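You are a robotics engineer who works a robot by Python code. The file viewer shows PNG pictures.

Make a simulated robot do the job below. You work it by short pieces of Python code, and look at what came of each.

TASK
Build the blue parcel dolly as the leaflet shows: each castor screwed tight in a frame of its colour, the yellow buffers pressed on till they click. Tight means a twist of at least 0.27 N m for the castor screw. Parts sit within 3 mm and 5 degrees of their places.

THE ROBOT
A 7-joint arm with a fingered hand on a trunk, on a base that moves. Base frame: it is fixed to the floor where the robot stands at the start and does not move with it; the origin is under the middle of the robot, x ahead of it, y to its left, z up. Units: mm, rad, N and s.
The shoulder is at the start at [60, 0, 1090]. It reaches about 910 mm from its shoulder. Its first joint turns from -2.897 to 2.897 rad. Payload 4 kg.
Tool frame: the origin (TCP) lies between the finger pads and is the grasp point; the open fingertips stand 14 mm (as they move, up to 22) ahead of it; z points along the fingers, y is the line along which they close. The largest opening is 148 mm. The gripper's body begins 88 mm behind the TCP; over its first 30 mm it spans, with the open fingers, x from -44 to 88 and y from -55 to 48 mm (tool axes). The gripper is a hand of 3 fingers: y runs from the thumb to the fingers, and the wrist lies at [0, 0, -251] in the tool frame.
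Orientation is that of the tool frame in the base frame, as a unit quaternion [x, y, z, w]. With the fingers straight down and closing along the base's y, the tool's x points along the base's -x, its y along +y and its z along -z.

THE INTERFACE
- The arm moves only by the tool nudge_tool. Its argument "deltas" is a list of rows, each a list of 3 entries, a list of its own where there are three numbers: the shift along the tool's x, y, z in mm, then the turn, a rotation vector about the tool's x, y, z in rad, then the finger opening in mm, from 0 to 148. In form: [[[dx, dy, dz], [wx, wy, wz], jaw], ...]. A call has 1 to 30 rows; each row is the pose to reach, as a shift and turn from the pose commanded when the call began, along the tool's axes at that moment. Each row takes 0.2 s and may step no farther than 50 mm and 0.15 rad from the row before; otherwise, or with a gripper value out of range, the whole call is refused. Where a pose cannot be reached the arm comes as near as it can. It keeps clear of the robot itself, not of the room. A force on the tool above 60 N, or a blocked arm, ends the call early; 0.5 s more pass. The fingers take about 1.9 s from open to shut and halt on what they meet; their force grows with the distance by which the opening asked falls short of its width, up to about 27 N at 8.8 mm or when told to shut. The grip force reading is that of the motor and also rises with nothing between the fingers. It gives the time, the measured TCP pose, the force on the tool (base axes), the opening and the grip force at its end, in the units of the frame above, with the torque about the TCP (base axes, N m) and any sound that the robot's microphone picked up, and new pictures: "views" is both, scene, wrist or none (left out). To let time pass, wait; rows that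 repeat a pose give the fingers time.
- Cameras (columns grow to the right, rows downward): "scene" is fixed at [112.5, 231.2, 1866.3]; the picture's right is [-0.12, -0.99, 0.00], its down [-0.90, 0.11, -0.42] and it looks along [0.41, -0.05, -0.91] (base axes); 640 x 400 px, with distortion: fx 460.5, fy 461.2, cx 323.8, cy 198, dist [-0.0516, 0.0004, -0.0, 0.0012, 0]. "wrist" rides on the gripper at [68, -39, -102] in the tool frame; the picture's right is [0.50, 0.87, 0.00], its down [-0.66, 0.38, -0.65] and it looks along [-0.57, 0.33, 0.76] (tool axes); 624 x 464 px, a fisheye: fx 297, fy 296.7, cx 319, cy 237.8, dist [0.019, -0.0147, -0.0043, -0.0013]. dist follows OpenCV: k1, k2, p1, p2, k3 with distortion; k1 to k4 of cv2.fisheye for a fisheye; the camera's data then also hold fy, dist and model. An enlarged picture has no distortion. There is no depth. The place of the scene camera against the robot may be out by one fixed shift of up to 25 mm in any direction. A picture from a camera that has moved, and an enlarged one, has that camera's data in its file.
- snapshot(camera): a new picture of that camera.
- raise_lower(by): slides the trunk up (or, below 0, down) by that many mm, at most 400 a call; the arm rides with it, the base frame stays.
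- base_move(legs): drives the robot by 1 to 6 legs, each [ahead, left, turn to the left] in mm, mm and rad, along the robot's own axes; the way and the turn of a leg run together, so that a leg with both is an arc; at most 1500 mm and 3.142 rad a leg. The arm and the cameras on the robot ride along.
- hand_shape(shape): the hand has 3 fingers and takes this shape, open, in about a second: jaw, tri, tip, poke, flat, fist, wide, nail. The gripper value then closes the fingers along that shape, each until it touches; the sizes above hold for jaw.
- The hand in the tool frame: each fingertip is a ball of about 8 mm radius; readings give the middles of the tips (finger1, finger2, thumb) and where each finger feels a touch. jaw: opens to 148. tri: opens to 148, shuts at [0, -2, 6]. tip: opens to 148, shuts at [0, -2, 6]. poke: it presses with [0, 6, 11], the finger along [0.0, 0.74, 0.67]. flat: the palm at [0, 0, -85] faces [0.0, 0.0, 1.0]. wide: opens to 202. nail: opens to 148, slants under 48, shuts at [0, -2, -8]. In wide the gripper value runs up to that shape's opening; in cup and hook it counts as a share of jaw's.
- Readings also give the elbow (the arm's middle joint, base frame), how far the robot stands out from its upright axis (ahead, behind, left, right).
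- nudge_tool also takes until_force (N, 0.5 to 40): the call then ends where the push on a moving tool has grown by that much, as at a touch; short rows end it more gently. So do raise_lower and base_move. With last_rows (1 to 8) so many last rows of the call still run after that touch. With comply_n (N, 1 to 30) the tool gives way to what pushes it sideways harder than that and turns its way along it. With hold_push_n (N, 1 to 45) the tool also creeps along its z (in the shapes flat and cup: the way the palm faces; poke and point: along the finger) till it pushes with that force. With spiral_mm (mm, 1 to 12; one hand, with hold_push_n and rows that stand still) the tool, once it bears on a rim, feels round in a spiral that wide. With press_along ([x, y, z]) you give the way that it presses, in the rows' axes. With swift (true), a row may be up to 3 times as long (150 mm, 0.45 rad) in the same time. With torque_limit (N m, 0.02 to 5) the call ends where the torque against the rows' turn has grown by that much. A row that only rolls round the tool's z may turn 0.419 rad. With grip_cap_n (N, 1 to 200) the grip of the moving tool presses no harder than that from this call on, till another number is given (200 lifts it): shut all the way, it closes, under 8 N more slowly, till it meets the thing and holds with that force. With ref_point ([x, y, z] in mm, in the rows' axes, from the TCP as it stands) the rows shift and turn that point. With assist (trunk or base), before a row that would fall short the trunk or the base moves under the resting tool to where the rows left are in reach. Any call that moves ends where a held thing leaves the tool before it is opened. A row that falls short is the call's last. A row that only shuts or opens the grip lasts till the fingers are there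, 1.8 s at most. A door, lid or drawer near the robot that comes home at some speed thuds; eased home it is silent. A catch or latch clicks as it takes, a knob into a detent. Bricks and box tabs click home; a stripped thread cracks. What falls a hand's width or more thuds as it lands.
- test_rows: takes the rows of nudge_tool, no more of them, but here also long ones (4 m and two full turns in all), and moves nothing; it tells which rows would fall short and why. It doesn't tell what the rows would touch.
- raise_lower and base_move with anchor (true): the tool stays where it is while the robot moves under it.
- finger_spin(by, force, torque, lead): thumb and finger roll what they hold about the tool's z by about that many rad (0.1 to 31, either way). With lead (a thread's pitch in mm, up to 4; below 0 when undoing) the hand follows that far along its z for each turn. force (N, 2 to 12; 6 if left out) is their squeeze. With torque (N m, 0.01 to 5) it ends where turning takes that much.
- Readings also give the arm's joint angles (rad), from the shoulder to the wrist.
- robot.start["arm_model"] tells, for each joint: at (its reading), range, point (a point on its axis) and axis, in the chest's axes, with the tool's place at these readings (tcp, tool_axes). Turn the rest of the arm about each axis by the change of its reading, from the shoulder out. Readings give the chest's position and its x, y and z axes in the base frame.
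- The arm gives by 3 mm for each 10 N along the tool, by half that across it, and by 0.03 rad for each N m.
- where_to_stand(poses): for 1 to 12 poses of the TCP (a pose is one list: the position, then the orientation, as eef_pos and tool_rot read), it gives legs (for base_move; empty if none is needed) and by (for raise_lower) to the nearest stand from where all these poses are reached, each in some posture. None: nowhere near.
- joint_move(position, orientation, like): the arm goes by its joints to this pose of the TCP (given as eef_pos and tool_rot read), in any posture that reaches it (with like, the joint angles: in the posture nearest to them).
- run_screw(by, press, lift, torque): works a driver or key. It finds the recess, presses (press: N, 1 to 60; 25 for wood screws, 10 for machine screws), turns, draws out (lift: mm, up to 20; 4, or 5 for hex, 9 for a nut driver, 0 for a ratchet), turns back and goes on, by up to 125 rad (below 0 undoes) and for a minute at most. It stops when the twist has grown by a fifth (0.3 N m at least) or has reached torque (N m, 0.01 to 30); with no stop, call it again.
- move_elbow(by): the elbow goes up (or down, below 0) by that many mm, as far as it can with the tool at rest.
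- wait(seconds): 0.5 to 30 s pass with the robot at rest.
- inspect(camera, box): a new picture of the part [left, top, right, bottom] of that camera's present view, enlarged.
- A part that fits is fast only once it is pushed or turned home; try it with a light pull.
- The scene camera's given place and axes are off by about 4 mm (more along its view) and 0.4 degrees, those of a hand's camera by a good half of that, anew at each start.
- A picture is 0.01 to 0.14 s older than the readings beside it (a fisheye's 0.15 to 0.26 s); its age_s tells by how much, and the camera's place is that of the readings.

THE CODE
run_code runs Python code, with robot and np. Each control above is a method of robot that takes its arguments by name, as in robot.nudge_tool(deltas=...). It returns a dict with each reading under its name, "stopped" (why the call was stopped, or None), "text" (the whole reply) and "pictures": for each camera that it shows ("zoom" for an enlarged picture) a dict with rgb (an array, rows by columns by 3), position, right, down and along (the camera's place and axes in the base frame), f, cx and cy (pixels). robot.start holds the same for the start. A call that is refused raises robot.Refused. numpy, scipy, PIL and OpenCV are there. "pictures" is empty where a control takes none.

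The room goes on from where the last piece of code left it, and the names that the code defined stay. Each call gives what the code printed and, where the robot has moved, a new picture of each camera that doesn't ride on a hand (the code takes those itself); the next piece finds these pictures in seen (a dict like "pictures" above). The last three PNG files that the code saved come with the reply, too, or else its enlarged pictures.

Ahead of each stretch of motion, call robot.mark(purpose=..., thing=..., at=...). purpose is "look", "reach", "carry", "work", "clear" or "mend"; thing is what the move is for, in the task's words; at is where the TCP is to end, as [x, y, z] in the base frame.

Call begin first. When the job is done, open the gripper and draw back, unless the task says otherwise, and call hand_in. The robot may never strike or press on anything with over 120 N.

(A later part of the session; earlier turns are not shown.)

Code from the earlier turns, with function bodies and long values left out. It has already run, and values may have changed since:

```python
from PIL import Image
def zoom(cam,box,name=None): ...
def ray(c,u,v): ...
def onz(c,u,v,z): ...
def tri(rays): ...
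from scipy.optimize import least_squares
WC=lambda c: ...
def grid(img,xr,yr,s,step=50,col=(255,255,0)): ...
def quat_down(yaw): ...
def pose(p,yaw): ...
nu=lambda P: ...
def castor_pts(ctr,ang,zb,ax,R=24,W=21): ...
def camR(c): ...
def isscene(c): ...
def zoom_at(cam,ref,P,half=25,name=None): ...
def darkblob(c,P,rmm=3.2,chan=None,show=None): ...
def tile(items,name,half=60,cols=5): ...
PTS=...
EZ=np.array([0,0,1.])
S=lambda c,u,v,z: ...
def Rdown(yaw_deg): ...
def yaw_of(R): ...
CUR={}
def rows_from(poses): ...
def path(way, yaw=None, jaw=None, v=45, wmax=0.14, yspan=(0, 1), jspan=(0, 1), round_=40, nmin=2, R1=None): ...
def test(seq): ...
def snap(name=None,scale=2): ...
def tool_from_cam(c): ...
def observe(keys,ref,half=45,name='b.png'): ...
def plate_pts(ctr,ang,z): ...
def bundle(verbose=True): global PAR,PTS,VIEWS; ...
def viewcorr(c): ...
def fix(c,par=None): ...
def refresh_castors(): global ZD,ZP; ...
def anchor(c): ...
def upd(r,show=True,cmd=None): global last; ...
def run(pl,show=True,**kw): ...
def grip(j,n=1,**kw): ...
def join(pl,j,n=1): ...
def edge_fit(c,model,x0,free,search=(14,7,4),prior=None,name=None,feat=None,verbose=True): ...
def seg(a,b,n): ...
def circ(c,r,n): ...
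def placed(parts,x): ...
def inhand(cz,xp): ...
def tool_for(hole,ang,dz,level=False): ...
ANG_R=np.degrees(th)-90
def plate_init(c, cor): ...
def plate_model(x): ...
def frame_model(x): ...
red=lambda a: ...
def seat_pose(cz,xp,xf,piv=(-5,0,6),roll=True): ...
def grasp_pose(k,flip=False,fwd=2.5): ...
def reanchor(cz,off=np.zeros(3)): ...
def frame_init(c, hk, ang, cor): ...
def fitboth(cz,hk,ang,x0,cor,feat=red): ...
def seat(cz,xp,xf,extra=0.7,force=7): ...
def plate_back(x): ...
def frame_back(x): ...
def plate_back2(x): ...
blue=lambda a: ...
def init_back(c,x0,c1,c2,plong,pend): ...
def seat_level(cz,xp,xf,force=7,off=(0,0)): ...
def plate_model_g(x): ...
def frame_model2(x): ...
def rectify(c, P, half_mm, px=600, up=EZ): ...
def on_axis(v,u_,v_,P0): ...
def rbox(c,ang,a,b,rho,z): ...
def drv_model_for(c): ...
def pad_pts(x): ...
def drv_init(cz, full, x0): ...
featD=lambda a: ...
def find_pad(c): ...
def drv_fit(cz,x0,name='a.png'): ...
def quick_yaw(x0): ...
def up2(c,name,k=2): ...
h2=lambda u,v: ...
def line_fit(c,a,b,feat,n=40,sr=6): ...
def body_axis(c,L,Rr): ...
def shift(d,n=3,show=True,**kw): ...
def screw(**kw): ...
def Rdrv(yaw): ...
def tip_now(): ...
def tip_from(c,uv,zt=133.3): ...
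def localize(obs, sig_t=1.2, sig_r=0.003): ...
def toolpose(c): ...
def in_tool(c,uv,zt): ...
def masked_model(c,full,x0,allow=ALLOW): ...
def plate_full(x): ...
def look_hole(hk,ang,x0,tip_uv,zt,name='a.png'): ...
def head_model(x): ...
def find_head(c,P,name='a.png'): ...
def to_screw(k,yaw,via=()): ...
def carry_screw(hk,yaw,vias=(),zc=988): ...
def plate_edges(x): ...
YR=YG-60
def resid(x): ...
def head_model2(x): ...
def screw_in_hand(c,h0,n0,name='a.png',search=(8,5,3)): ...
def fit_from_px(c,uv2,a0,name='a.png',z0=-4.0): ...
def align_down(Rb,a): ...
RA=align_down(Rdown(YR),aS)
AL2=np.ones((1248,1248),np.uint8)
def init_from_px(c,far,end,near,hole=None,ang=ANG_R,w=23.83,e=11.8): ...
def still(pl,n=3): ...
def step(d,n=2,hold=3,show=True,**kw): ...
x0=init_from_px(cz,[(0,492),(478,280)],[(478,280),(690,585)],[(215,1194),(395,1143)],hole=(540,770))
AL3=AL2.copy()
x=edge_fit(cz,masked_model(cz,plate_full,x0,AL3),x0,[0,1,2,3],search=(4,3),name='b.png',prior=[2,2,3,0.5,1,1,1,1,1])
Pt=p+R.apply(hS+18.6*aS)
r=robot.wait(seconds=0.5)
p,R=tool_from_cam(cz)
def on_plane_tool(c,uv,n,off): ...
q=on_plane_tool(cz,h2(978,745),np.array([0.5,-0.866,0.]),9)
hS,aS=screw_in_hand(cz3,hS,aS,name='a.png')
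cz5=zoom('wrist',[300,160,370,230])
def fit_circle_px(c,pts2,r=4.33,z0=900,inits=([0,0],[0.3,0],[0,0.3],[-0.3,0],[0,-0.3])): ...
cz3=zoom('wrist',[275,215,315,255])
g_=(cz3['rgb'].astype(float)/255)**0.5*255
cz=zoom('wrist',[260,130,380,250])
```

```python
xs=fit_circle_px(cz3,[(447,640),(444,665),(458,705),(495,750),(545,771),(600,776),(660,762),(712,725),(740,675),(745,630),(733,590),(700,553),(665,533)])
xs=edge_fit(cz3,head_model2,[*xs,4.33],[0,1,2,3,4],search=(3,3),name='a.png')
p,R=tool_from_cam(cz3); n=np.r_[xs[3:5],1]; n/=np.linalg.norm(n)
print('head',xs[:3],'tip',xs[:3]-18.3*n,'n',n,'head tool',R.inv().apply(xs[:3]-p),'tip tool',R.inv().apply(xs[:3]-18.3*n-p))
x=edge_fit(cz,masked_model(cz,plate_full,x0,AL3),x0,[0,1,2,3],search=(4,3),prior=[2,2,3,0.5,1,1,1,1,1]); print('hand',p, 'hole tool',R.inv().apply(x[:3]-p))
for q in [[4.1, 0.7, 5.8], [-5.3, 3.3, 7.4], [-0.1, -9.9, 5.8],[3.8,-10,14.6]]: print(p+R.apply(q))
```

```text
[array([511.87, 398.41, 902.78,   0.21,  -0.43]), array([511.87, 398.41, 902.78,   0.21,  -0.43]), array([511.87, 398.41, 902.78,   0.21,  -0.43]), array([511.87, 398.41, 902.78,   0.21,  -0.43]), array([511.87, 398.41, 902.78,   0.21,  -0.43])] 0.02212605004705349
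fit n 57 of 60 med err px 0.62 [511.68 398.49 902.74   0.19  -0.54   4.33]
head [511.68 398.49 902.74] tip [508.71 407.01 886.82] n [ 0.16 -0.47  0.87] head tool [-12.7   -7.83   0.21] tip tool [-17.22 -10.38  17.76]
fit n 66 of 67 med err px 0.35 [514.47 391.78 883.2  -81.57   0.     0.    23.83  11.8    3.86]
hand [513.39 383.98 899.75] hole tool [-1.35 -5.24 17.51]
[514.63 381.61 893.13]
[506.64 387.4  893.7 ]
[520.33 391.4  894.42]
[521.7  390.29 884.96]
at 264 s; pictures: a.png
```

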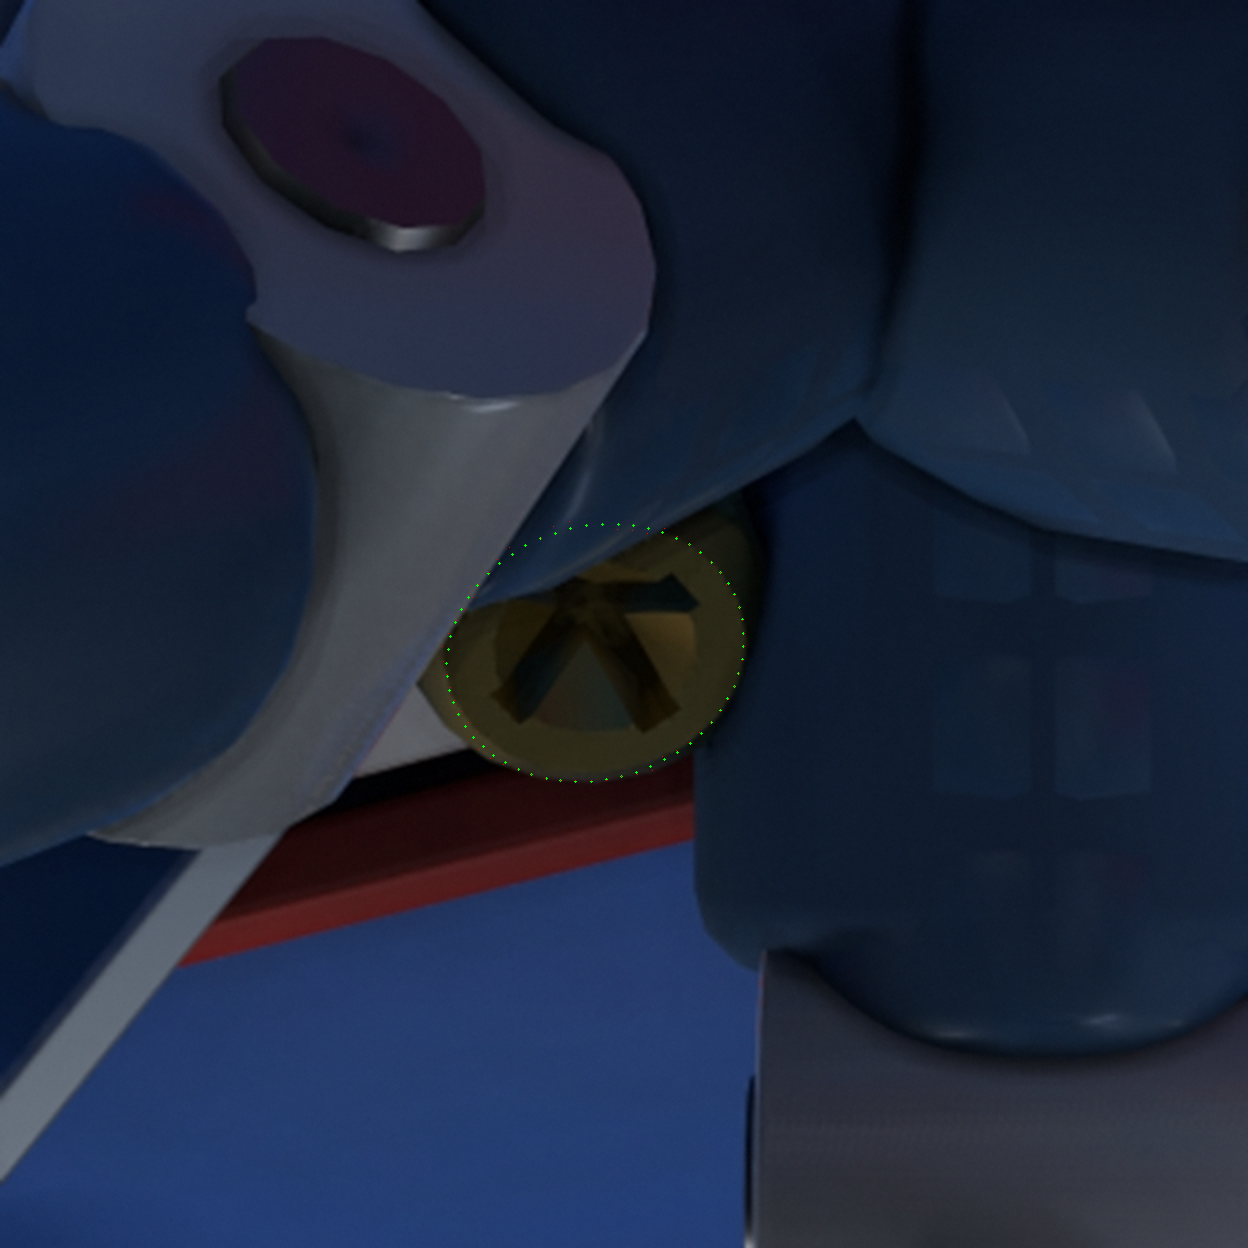

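```python
robot.mark(purpose='mend',thing='castor screw',at=[float(a) for a in CUR['p']+[-2.5,6,3.5]])
r=step([-0.9,2.0,2.2],n=4,hold=3)
cz3=zoom('wrist',[275,215,315,255]); g_=(cz3['rgb'].astype(float)/255)**0.5*255
Image.fromarray(g_.astype(np.uint8)).resize((1248,1248),Image.LANCZOS).save('b.png')
cz=zoom('wrist',[260,130,380,250],'c.png')
```

```text
clock: 265.6
eef_pos: [512.2, 385.2, 899.8]
wrist_force: [0.3, 0.2, 1.4]
mean force: [0.23, 0.0, 0.57]
wrist_torque: [-0.04, -0.01, 0.02]
opening: 0.2
grasp_force: 7.1
fingertips: [[4.1, 0.7, 5.8], [-5.0, 2.9, 6.3], [-0.4, -7.1, 5.4]]
joint angles: [-0.236, 0.853, -0.742, 1.824, 0.819, 1.03, 1.52]
yaw meas 128.74 tilt [-7.23 11.52] meas-cmd [ 0.31  1.12 -1.15] stopped None
at 266 s; pictures: scene, b.png, c.png
```

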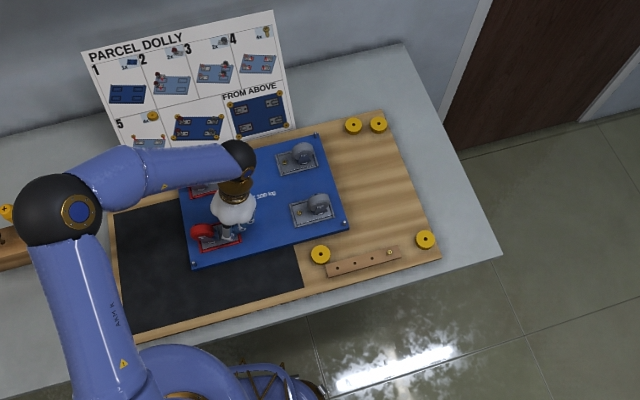

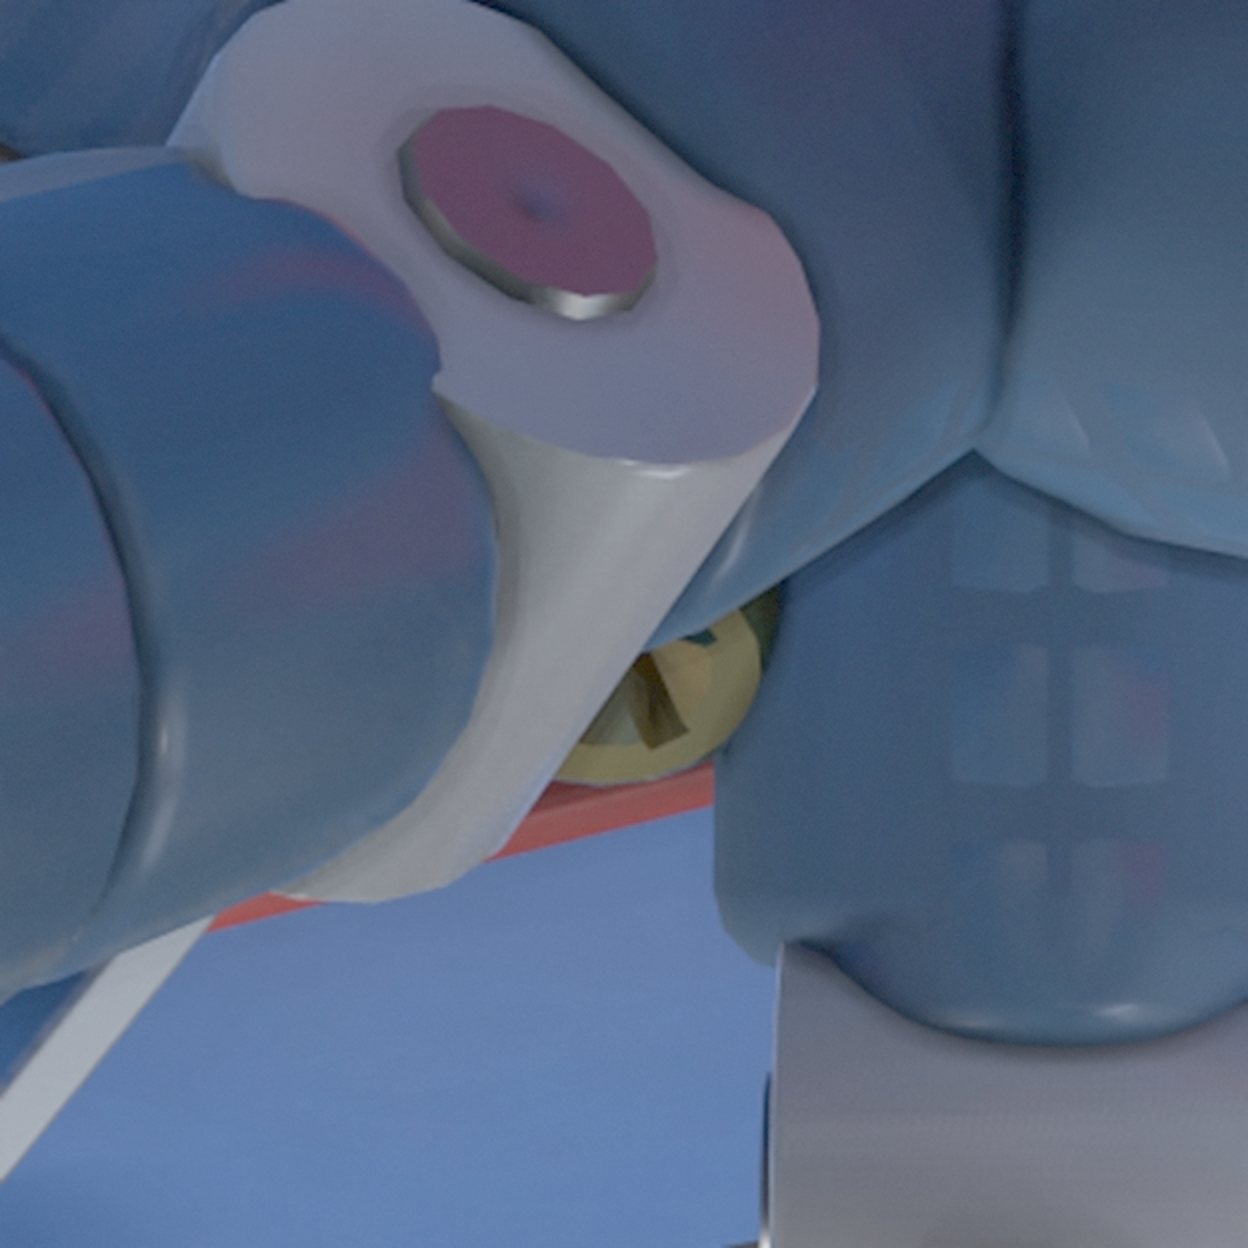

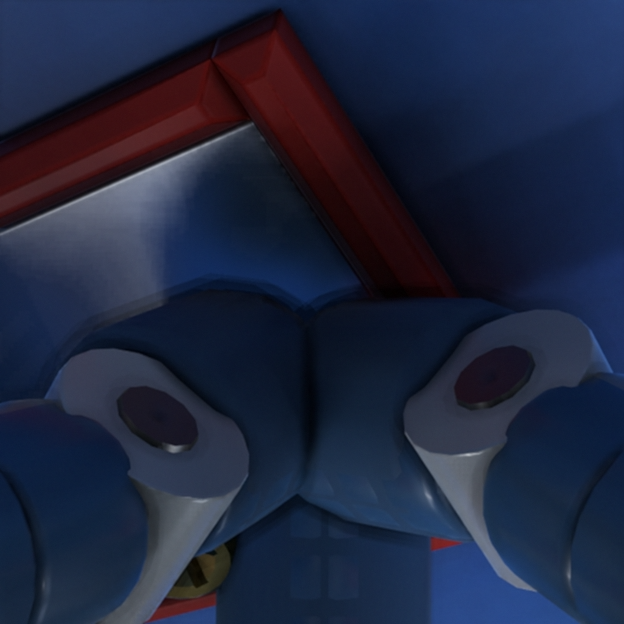

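```python
def fit_lean(c,outer,inner=(),tipz=885.0,tip0=None,ri=2.9):
    cc=fix(c); p,R=tool_from_cam(c)
    ro=[ray(cc,*h2(*q)) for q in outer]; rin=[ray(cc,*h2(*q)) for q in inner]
    def f(x):
        c0=x[:3]; n=np.array([x[3],x[4],1.]); n/=np.linalg.norm(n)
        e=[(np.linalg.norm(o+np.dot(c0-o,n)/np.dot(d,n)*d-c0)-4.33)/0.05 for o,d in ro]
        e+=[(np.linalg.norm(o+np.dot(c0-o,n)/np.dot(d,n)*d-c0)-ri)/0.1 for o,d in rin]
        t=c0-18.3*n; e.append((t[2]-2.7*np.hypot(n[0],n[1])-tipz)/0.7)
        return e
    s=least_squares(f,[*onz(cc,*h2(*np.mean(outer,0)),902),0.1,-0.3]); n=np.r_[s.x[3:],1]; n/=np.linalg.norm(n)
    print('head',s.x[:3],'n',n,'lean',np.degrees(np.arccos(n[2])),'tip',s.x[:3]-18.3*n,'rms',np.std(s.fun),'hand',p,'head tool',R.inv().apply(s.x[:3]-p)); return s.x[:3],n
Hh,nn=fit_lean(cz3,[(556,780),(600,785),(650,778),(700,756),(740,715),(759,670),(755,635),(738,610)])
x0=x.copy(); x0=init_from_px(cz,[(0,466),(505,247)],[(505,247),(730,590)],[],hole=(540,740)) 
cc=fix(cz); ex_=np.array([np.cos(np.radians(ANG_R)),np.sin(np.radians(ANG_R)),0]); ey_=np.cross(EZ,ex_)
cor=onz(cc,*h2(505,247),885); print('hole from corner',cor-11.8*ex_-23.83*ey_)
```

```text
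head [510.09 398.76 903.08] n [ 0.05 -0.33  0.94] lean 19.32224963481085 tip [509.22 404.75 885.81] rms 0.6175133337503262 hand [511.99 384.66 899.44] head tool [-12.65  -7.42  -0.47]
hole from corner [515.73 389.54 885.  ]
at 266 s; pictures: none, as the robot has not moved
```

```python
r=step([-0.4,1.8,1.3],n=4,hold=3)
cz3=zoom('wrist',[275,215,315,255]); g_=(cz3['rgb'].astype(float)/255)**0.5*255
Image.fromarray(g_.astype(np.uint8)).resize((1248,1248),Image.LANCZOS).save('b.png')
cz=zoom('wrist',[260,130,380,250],'c.png')
sz=zoom_at('scene',robot.snapshot(camera='scene')['pictures']['scene'],np.r_[PTS['hRN'][:2],890],half=12,name='a.png')
```

```text
clock: 266.9
eef_pos: [510.9, 385.5, 901.0]
wrist_force: [0.2, 0.0, 0.4]
wrist_torque: [0.03, -0.03, 0.02]
opening: 0.2
grasp_force: 4.4
fingertips: [[4.1, 0.7, 5.8], [-5.4, 2.9, 7.7], [-0.4, -7.1, 5.4]]
joint angles: [-0.239, 0.85, -0.742, 1.827, 0.817, 1.03, 1.52]
stopped in row 5: the held thing left the tool; the commanded pose is now the measured one
yaw meas 128.74 tilt [-7.23 11.52] meas-cmd [-0.59 -0.38 -1.25] stopped stopped in row 5: the held thing left the tool; the commanded pose is now the measured one
at 268 s; pictures: scene, b.png, c.png, a.png
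```

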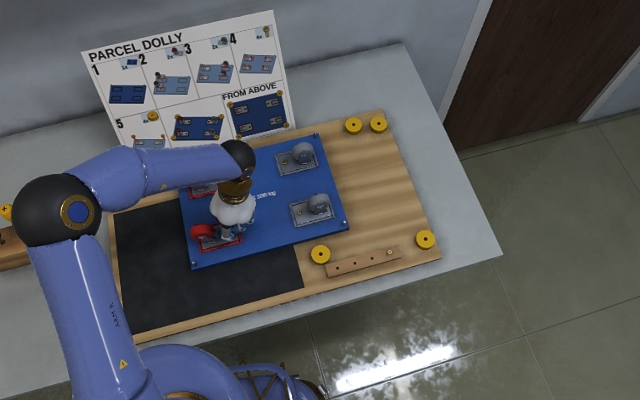

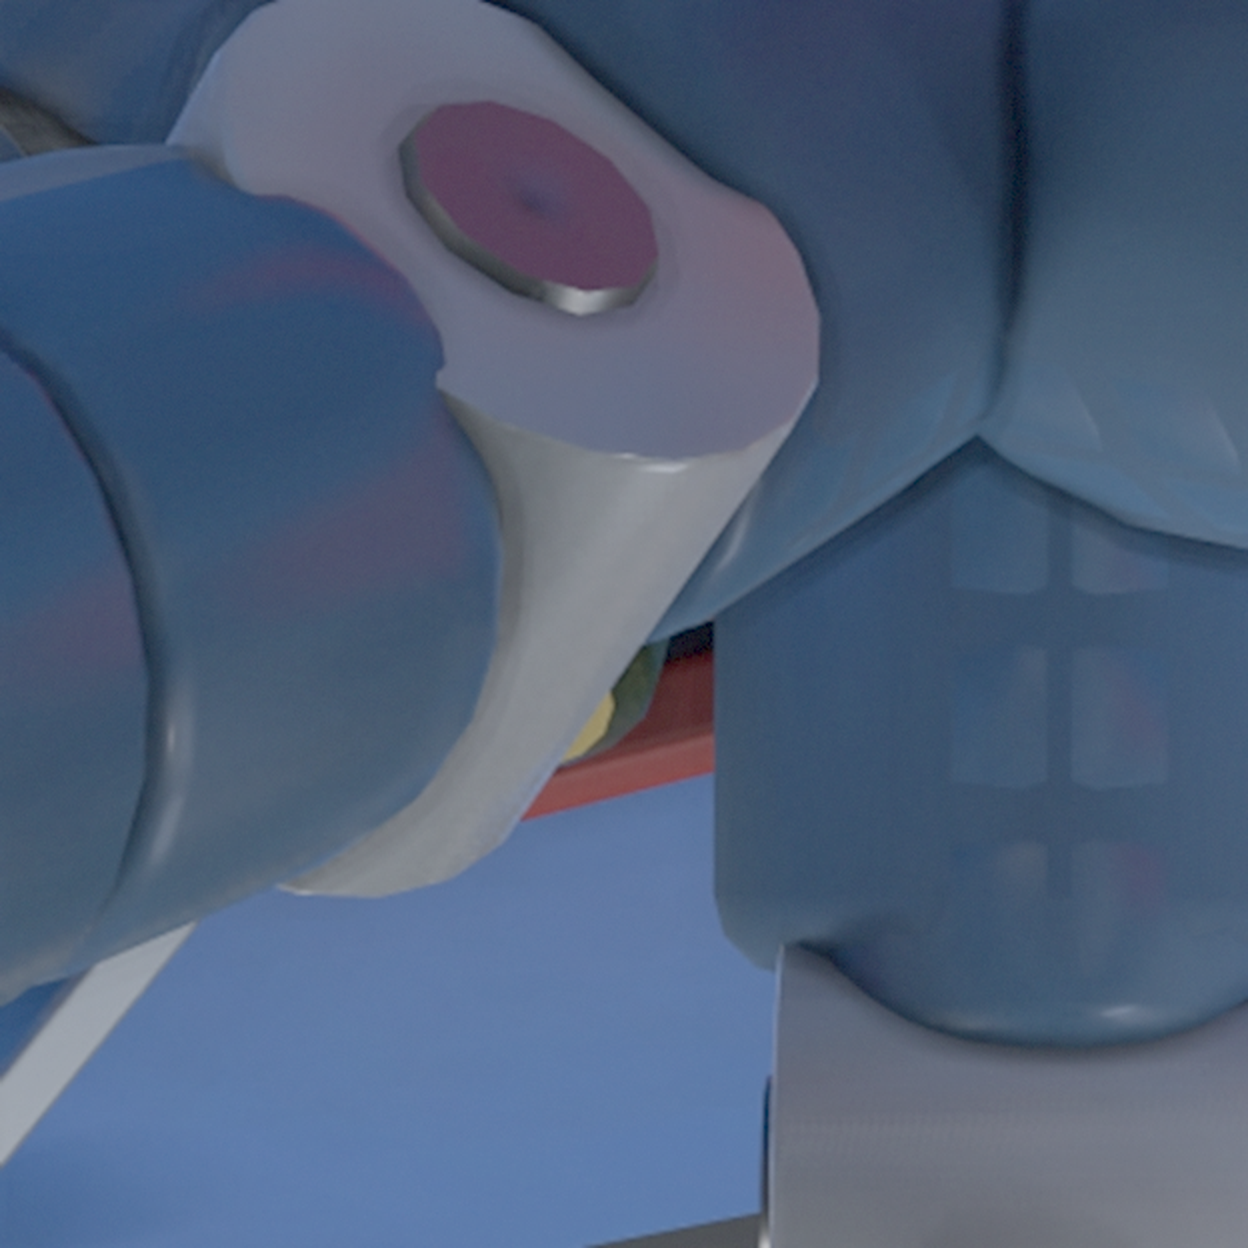

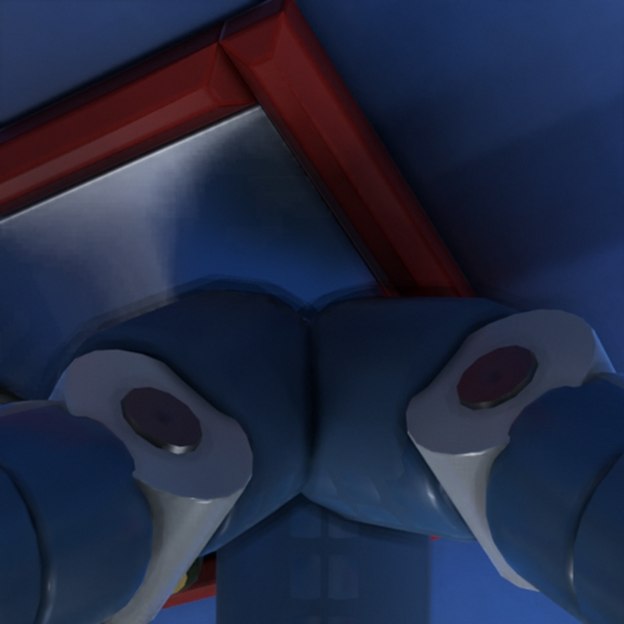

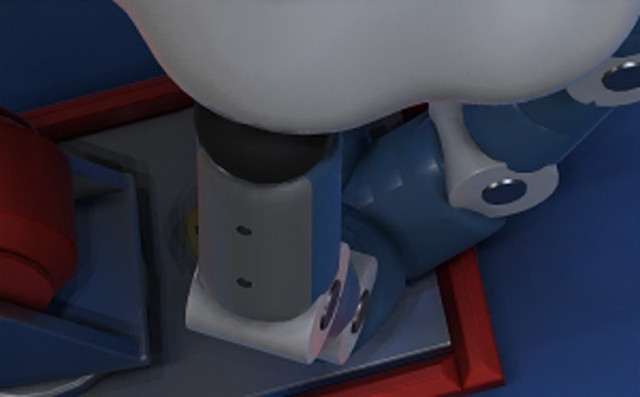

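```python
CUR['R']=RA
p0=CUR['p'].copy(); g=np.array([508.8,404.0,929])
robot.mark(purpose='mend',thing='castor screw',at=[508.8,404.0,908])
pl=path([p0+[1,-6,7],p0+[1,-6,27],g],yaw=YR,jaw=26,R1=Rdown(YR),round_=8,v=9,jspan=(0.5,0.9))
print(len(pl[0]))
r=run(still(pl,3))
cz=zoom('wrist',[260,130,380,250]); up2(cz,'b.png')
sz=zoom_at('scene',robot.snapshot(camera='scene')['pictures']['scene'],np.r_[PTS['hRN'][:2],890],half=12,name='a.png')
```

```text
7
clock: 270.1
eef_pos: [507.7, 403.3, 928.9]
wrist_force: [1.0, 0.2, 0.1]
mean force: [-0.23, 0.08, -0.21]
wrist_torque: [0.0, -0.01, 0.01]
opening: 27.0
grasp_force: 0.0
fingertips: [[17.9, 10.8, 5.1], [-18.5, 10.8, 5.7], [0.0, -20.4, 6.5]]
joint angles: [-0.503, 0.702, -0.855, 2.028, 0.778, 0.768, 1.63]
yaw meas 128.71 tilt [0.15 0.05] meas-cmd [-1.1 -0.7 -0.1] stopped None
at 270 s; pictures: scene, b.png, a.png
```

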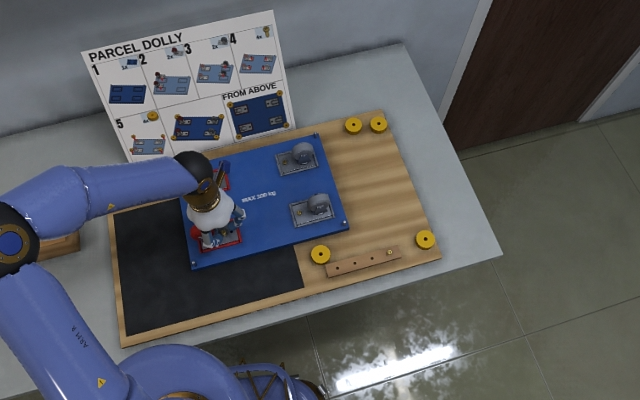

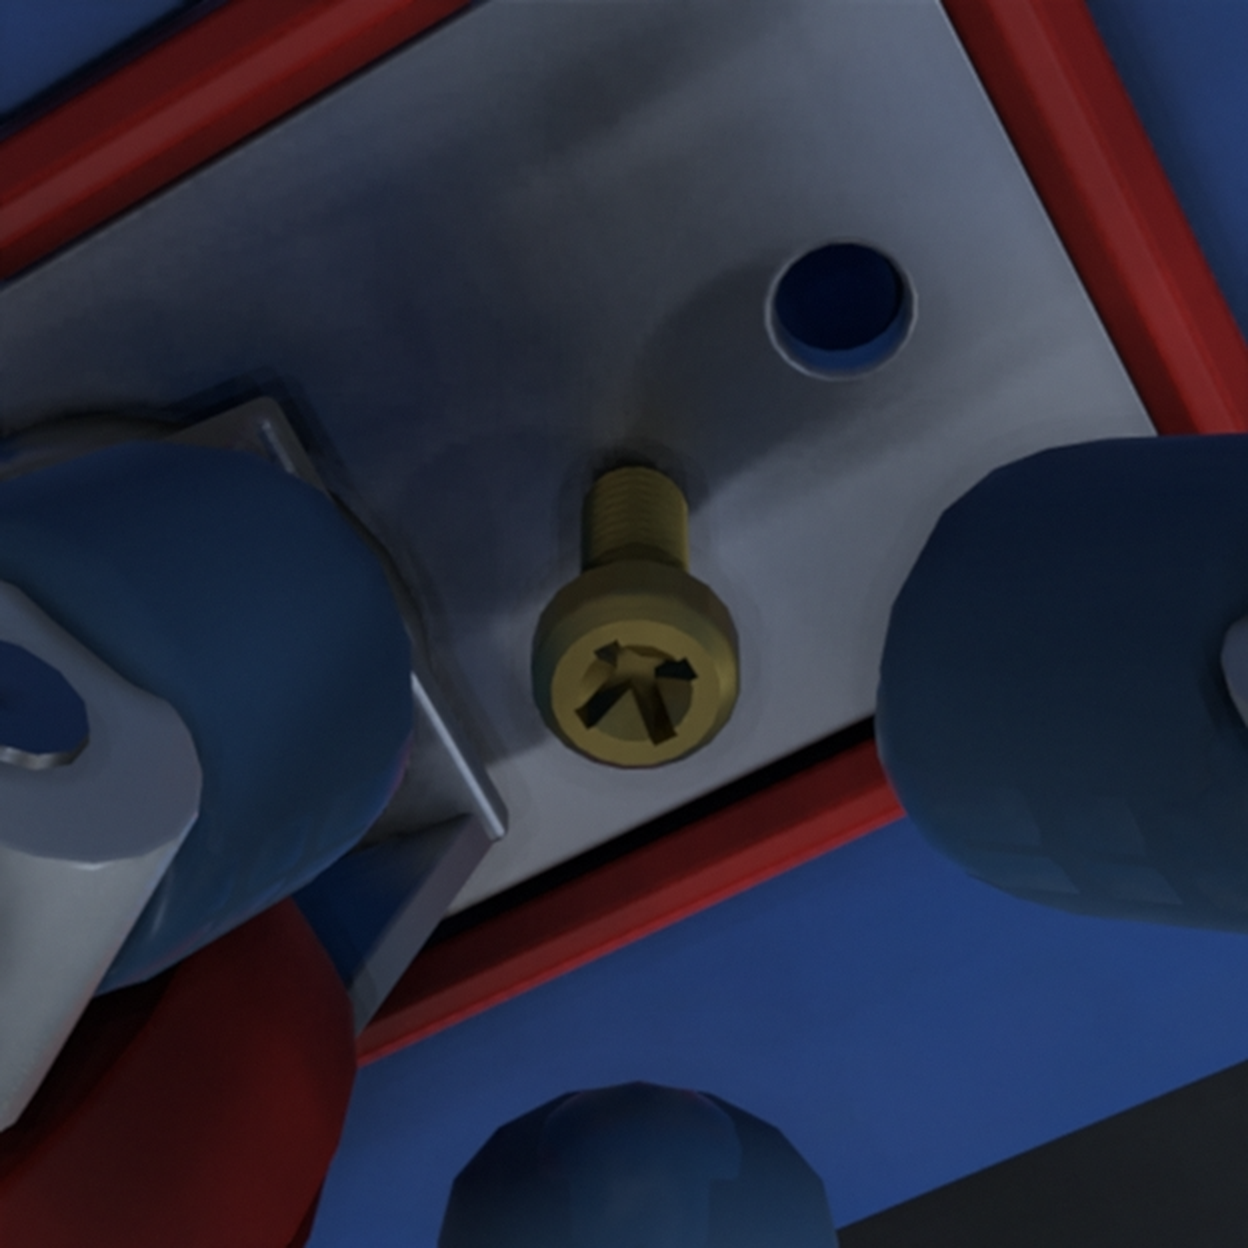

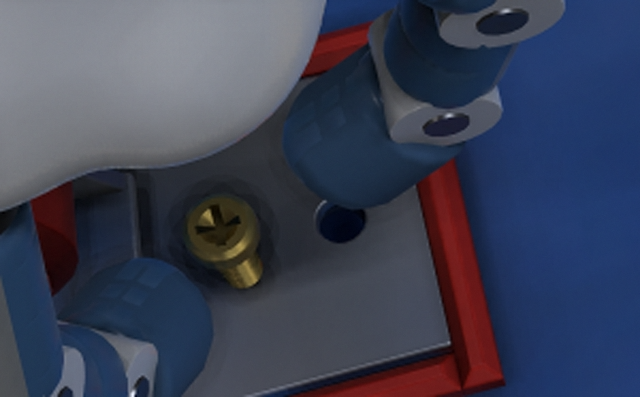

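```python
hS,aS=fit_from_px(cz,(636,691),np.array([0,0,1.]),z0=27,name='a.png')
p,R=tool_from_cam(cz)
x0=init_from_px(cz,[(0,290),(490,5)],[(942,0),(1155,432)],[(445,917),(870,717)],hole=(841,309))
AL4=np.ones((1248,1248),np.uint8); AL4[420:,:430]=0; AL4[425:,870:]=0
x=edge_fit(cz,masked_model(cz,plate_full,x0,AL4),x0,[0,1,2,3],search=(4,3),name='b.png',prior=[2,2,3,0.5,1,1,1,1,1])
print('hole tool',R.inv().apply(x[:3]-p),'head',p+R.apply(hS),'hand',p)
sc_=robot.snapshot(camera='scene')['pictures']['scene']
print('scene+wrist head',tri([(fix(sz),(220,224)),(fix(cz),h2(636,691))]) if False else '')
```

```text
fit n 60 of 60 med err px 0.28 [509.78 403.77 906.06   0.04   0.03   4.33]
head tool [ 1.1  -0.93 22.5 ] tip tool [ 1.09 -0.05 40.78] axis tool [-0.    0.05  1.  ] world axis [0.04 0.03 1.  ]
fit n 157 of 157 med err px 0.13 [514.12 390.05 881.42 -80.96   0.     0.    23.83  11.8    3.86]
hole tool [14.51  4.3  47.14] head [509.78 403.77 906.06] hand [508.35 404.04 928.56]
scene+wrist head 
at 270 s; pictures: a.png, b.png
```

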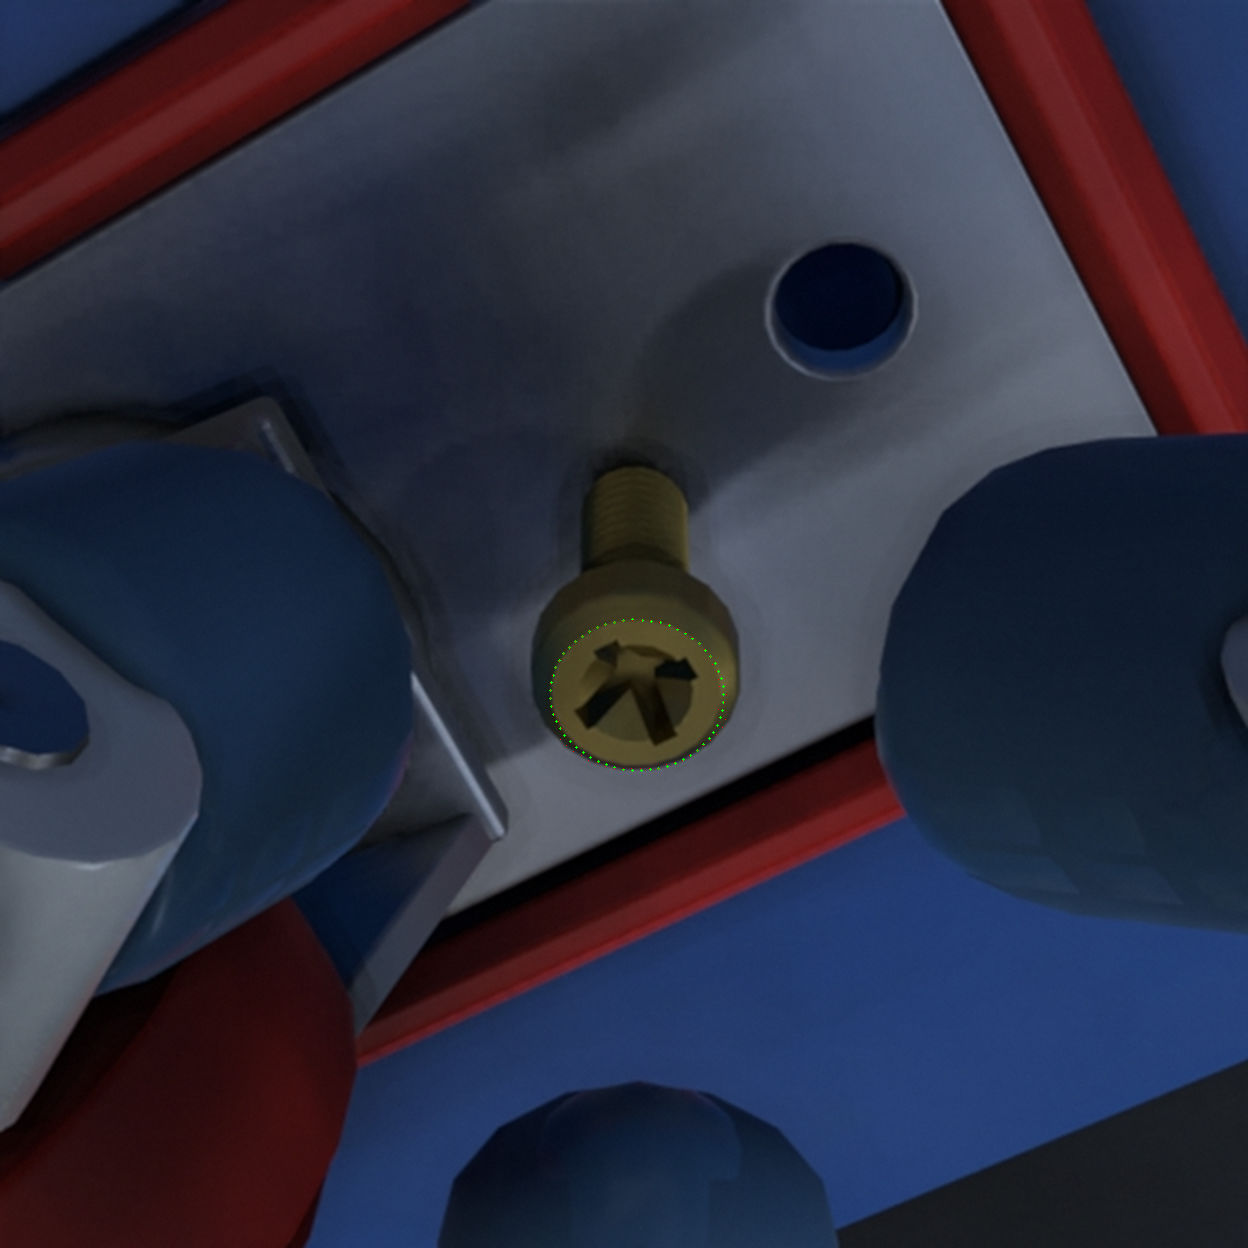

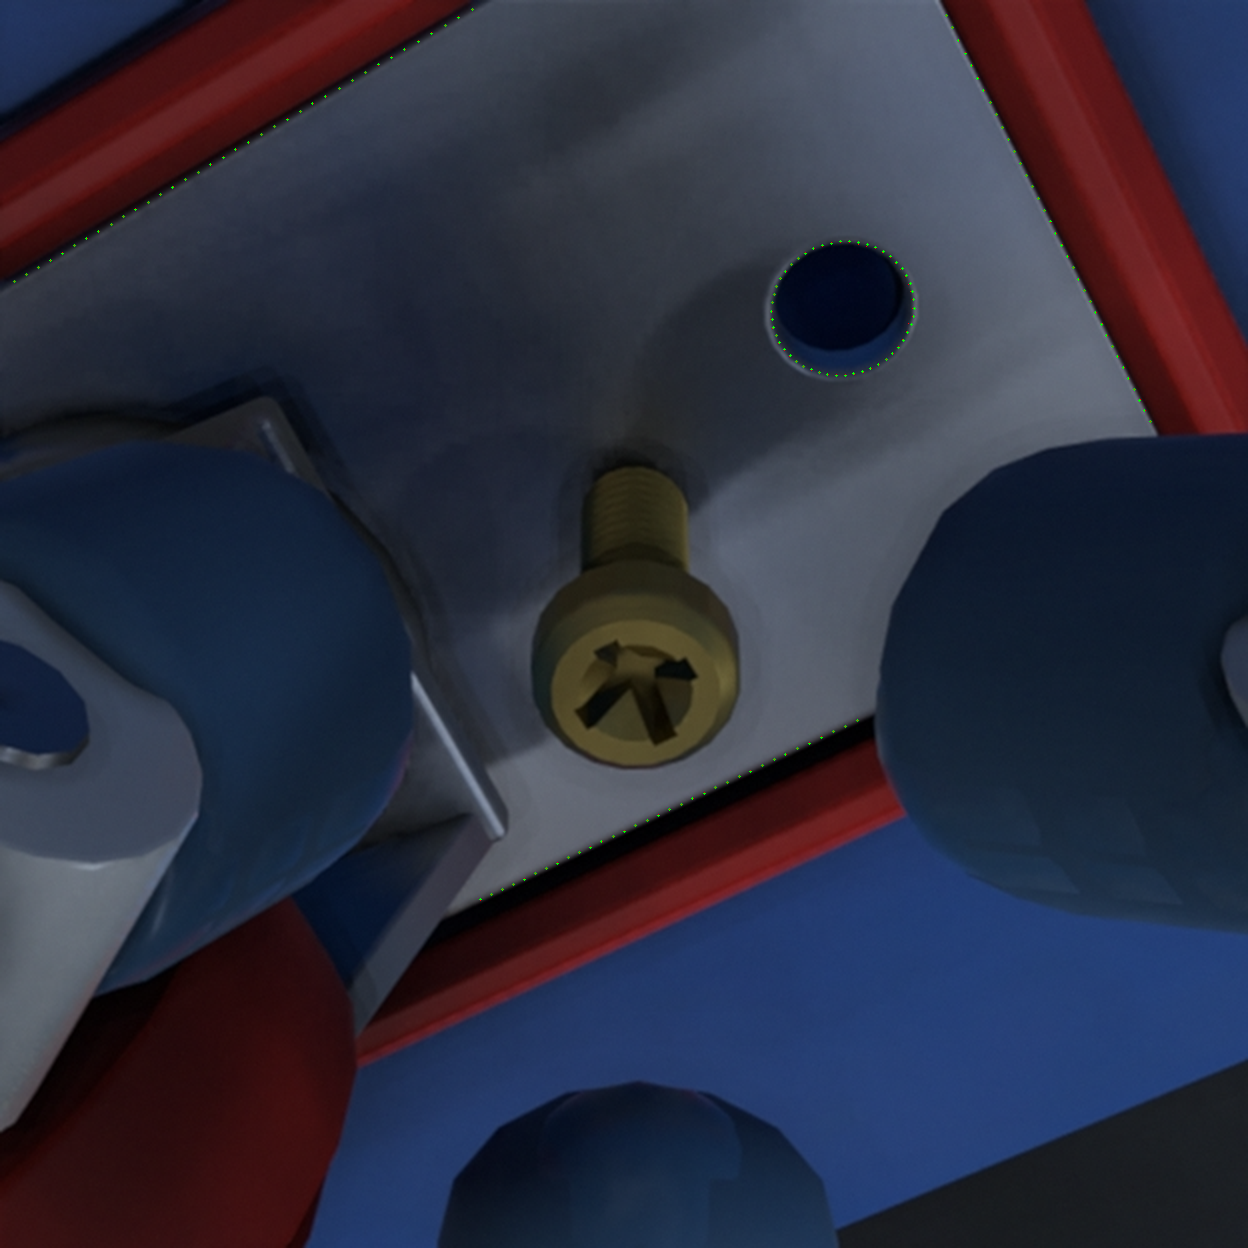

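```python
Ph,e=tri([ray(fix(sz),220,224),ray(fix(cz),*h2(636,692))]); print('head',Ph,e,'tool',R.inv().apply(Ph-p))
Pq,e=tri([ray(fix(sz),340.5,219.5),ray(fix(cz),*h2(843,309))]); print('hole',Pq,e,'tool',R.inv().apply(Pq-p))
for zp in (881.4,883,884.5):
    T_=onz(fix(cz),*h2(634,511),zp); o,d=ray(fix(cz),*h2(636,692)); t=np.linalg.lstsq(d[:2,None],(T_-o)[:2],rcond=None)[0][0]
    print(zp,'tip',T_,'head',o+t*d,'tool',R.inv().apply(o+t*d-p))
for z_ in (3,4,5,6,8): print(z_,in_tool(cz,h2(634,930),z_),in_tool(cz,h2(636,905),z_))
```

```text
head [507.84 404.35 902.29] [0.21, 0.21] tool [-0.57  0.23 26.27]
hole [514.48 390.01 882.13] [0.04, 0.04] tool [14.77  4.04 46.43]
881.4 tip [506.78 404.97 881.4 ] head [506.77 404.95 900.52] tool [-1.71  0.69 28.04]
883 tip [507.6  404.67 883.  ] head [507.59 404.65 901.91] tool [-0.95  0.23 26.65]
884.5 tip [508.38 404.38 884.5 ] head [508.37 404.36 903.22] tool [-0.24 -0.19 25.34]
3 [ 1.07 -1.21  3.  ] [ 2.31 -1.84  3.  ]
4 [ 0.43 -0.83  4.  ] [ 1.68 -1.46  4.  ]
5 [-0.22 -0.44  5.  ] [ 1.05 -1.08  5.  ]
6 [-0.86 -0.06  6.  ] [ 0.41 -0.7   6.  ]
8 [-2.15  0.71  8.  ] [-0.85  0.06  8.  ]
at 270 s; pictures: none, as the robot has not moved
```

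```python
pl=path([CUR['p']+[-1.0,0,-22]],v=8,jaw=22)
r=run(still(pl,3))
cz=zoom('wrist',[260,130,380,250]); up2(cz,'b.png')
sz=zoom_at('scene',robot.snapshot(camera='scene')['pictures']['scene'],np.r_[PTS['hRN'][:2],890],half=12,name='a.png')
```

```text
clock: 271.8
eef_pos: [506.9, 403.1, 905.8]
wrist_force: [-0.9, 0.0, 1.1]
mean force: [-0.02, -0.8, 0.52]
wrist_torque: [-0.03, 0.01, -0.03]
opening: 22.3
grasp_force: 0.1
fingertips: [[15.8, 10.6, 6.0], [-16.4, 8.8, 5.9], [0.0, -17.2, 5.2]]
touch: [-, -, [-5.2, -19.3, 14.1]]
joint angles: [-0.463, 0.744, -0.803, 2.033, 0.829, 0.723, 1.592]
yaw meas 128.71 tilt [0.15 0.05] meas-cmd [-0.9 -0.9 -1.2] stopped None
at 272 s; pictures: scene, b.png, a.png
```

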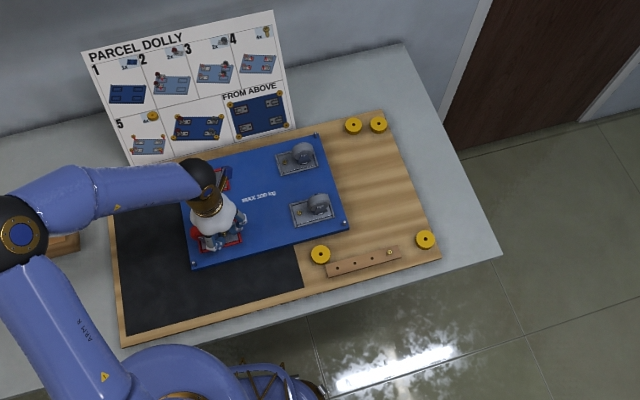

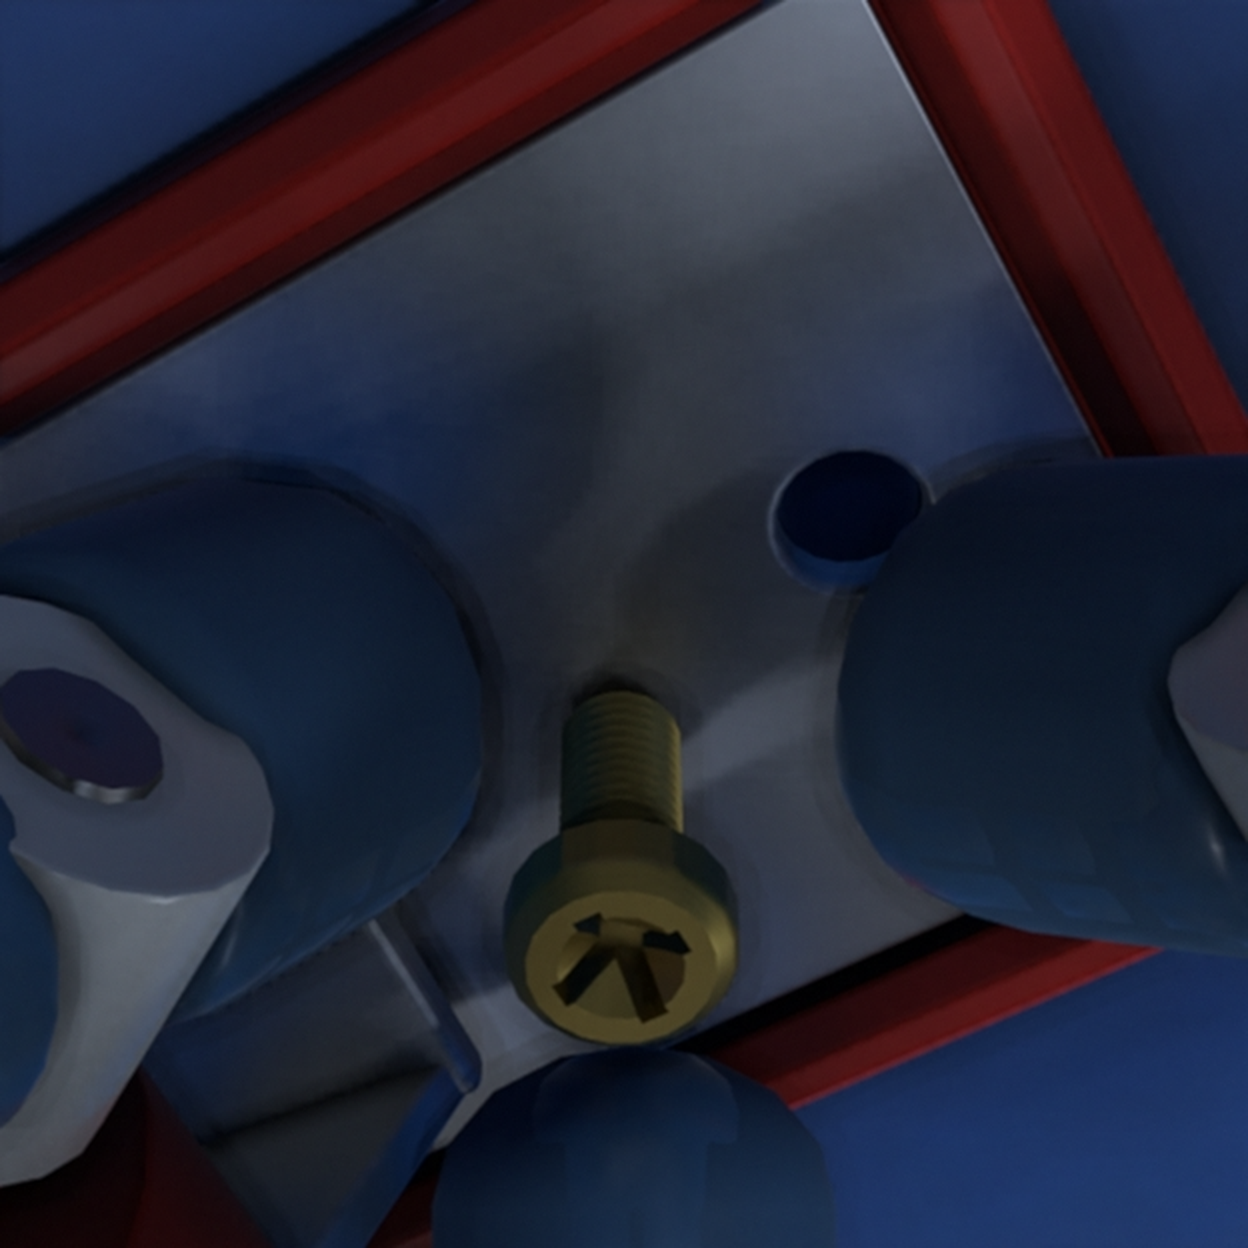

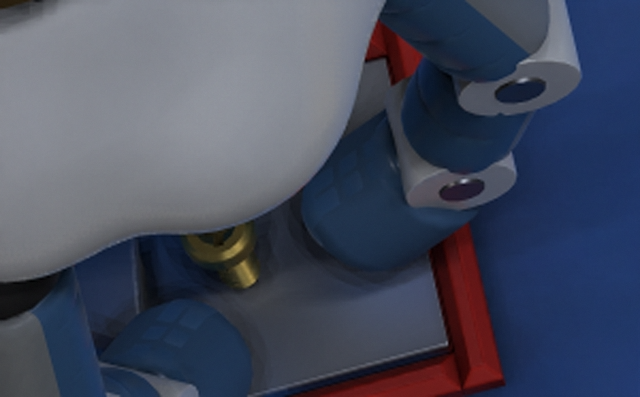

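```python
p0=CUR['p'].copy(); p1=p0+[0.2,0.5,2.2]
r=run(([(p0+(p1-p0)*0.6,CUR['R'],22),(p1,CUR['R'],22),(p1,CUR['R'],22),(p1,CUR['R'],16),(p1,CUR['R'],16),(p1,CUR['R'],16)],CUR['yaw'],16))
cz=zoom('wrist',[260,130,380,250]); up2(cz,'b.png')
```

```text
clock: 273.4
eef_pos: [508.2, 404.3, 909.6]
wrist_force: [-0.7, -0.3, -0.2]
mean force: [-0.22, -0.04, -0.05]
wrist_torque: [-0.01, 0.03, 0.01]
opening: 17.3
grasp_force: 0.0
fingertips: [[13.4, 7.9, 5.1], [-13.5, 7.0, 6.2], [-0.6, -16.2, 5.1]]
joint angles: [-0.469, 0.737, -0.81, 2.033, 0.82, 0.73, 1.6]
yaw meas 128.71 tilt [0.15 0.05] meas-cmd [ 0.2 -0.2  0.4] stopped None
at 273 s; pictures: scene, b.png
```

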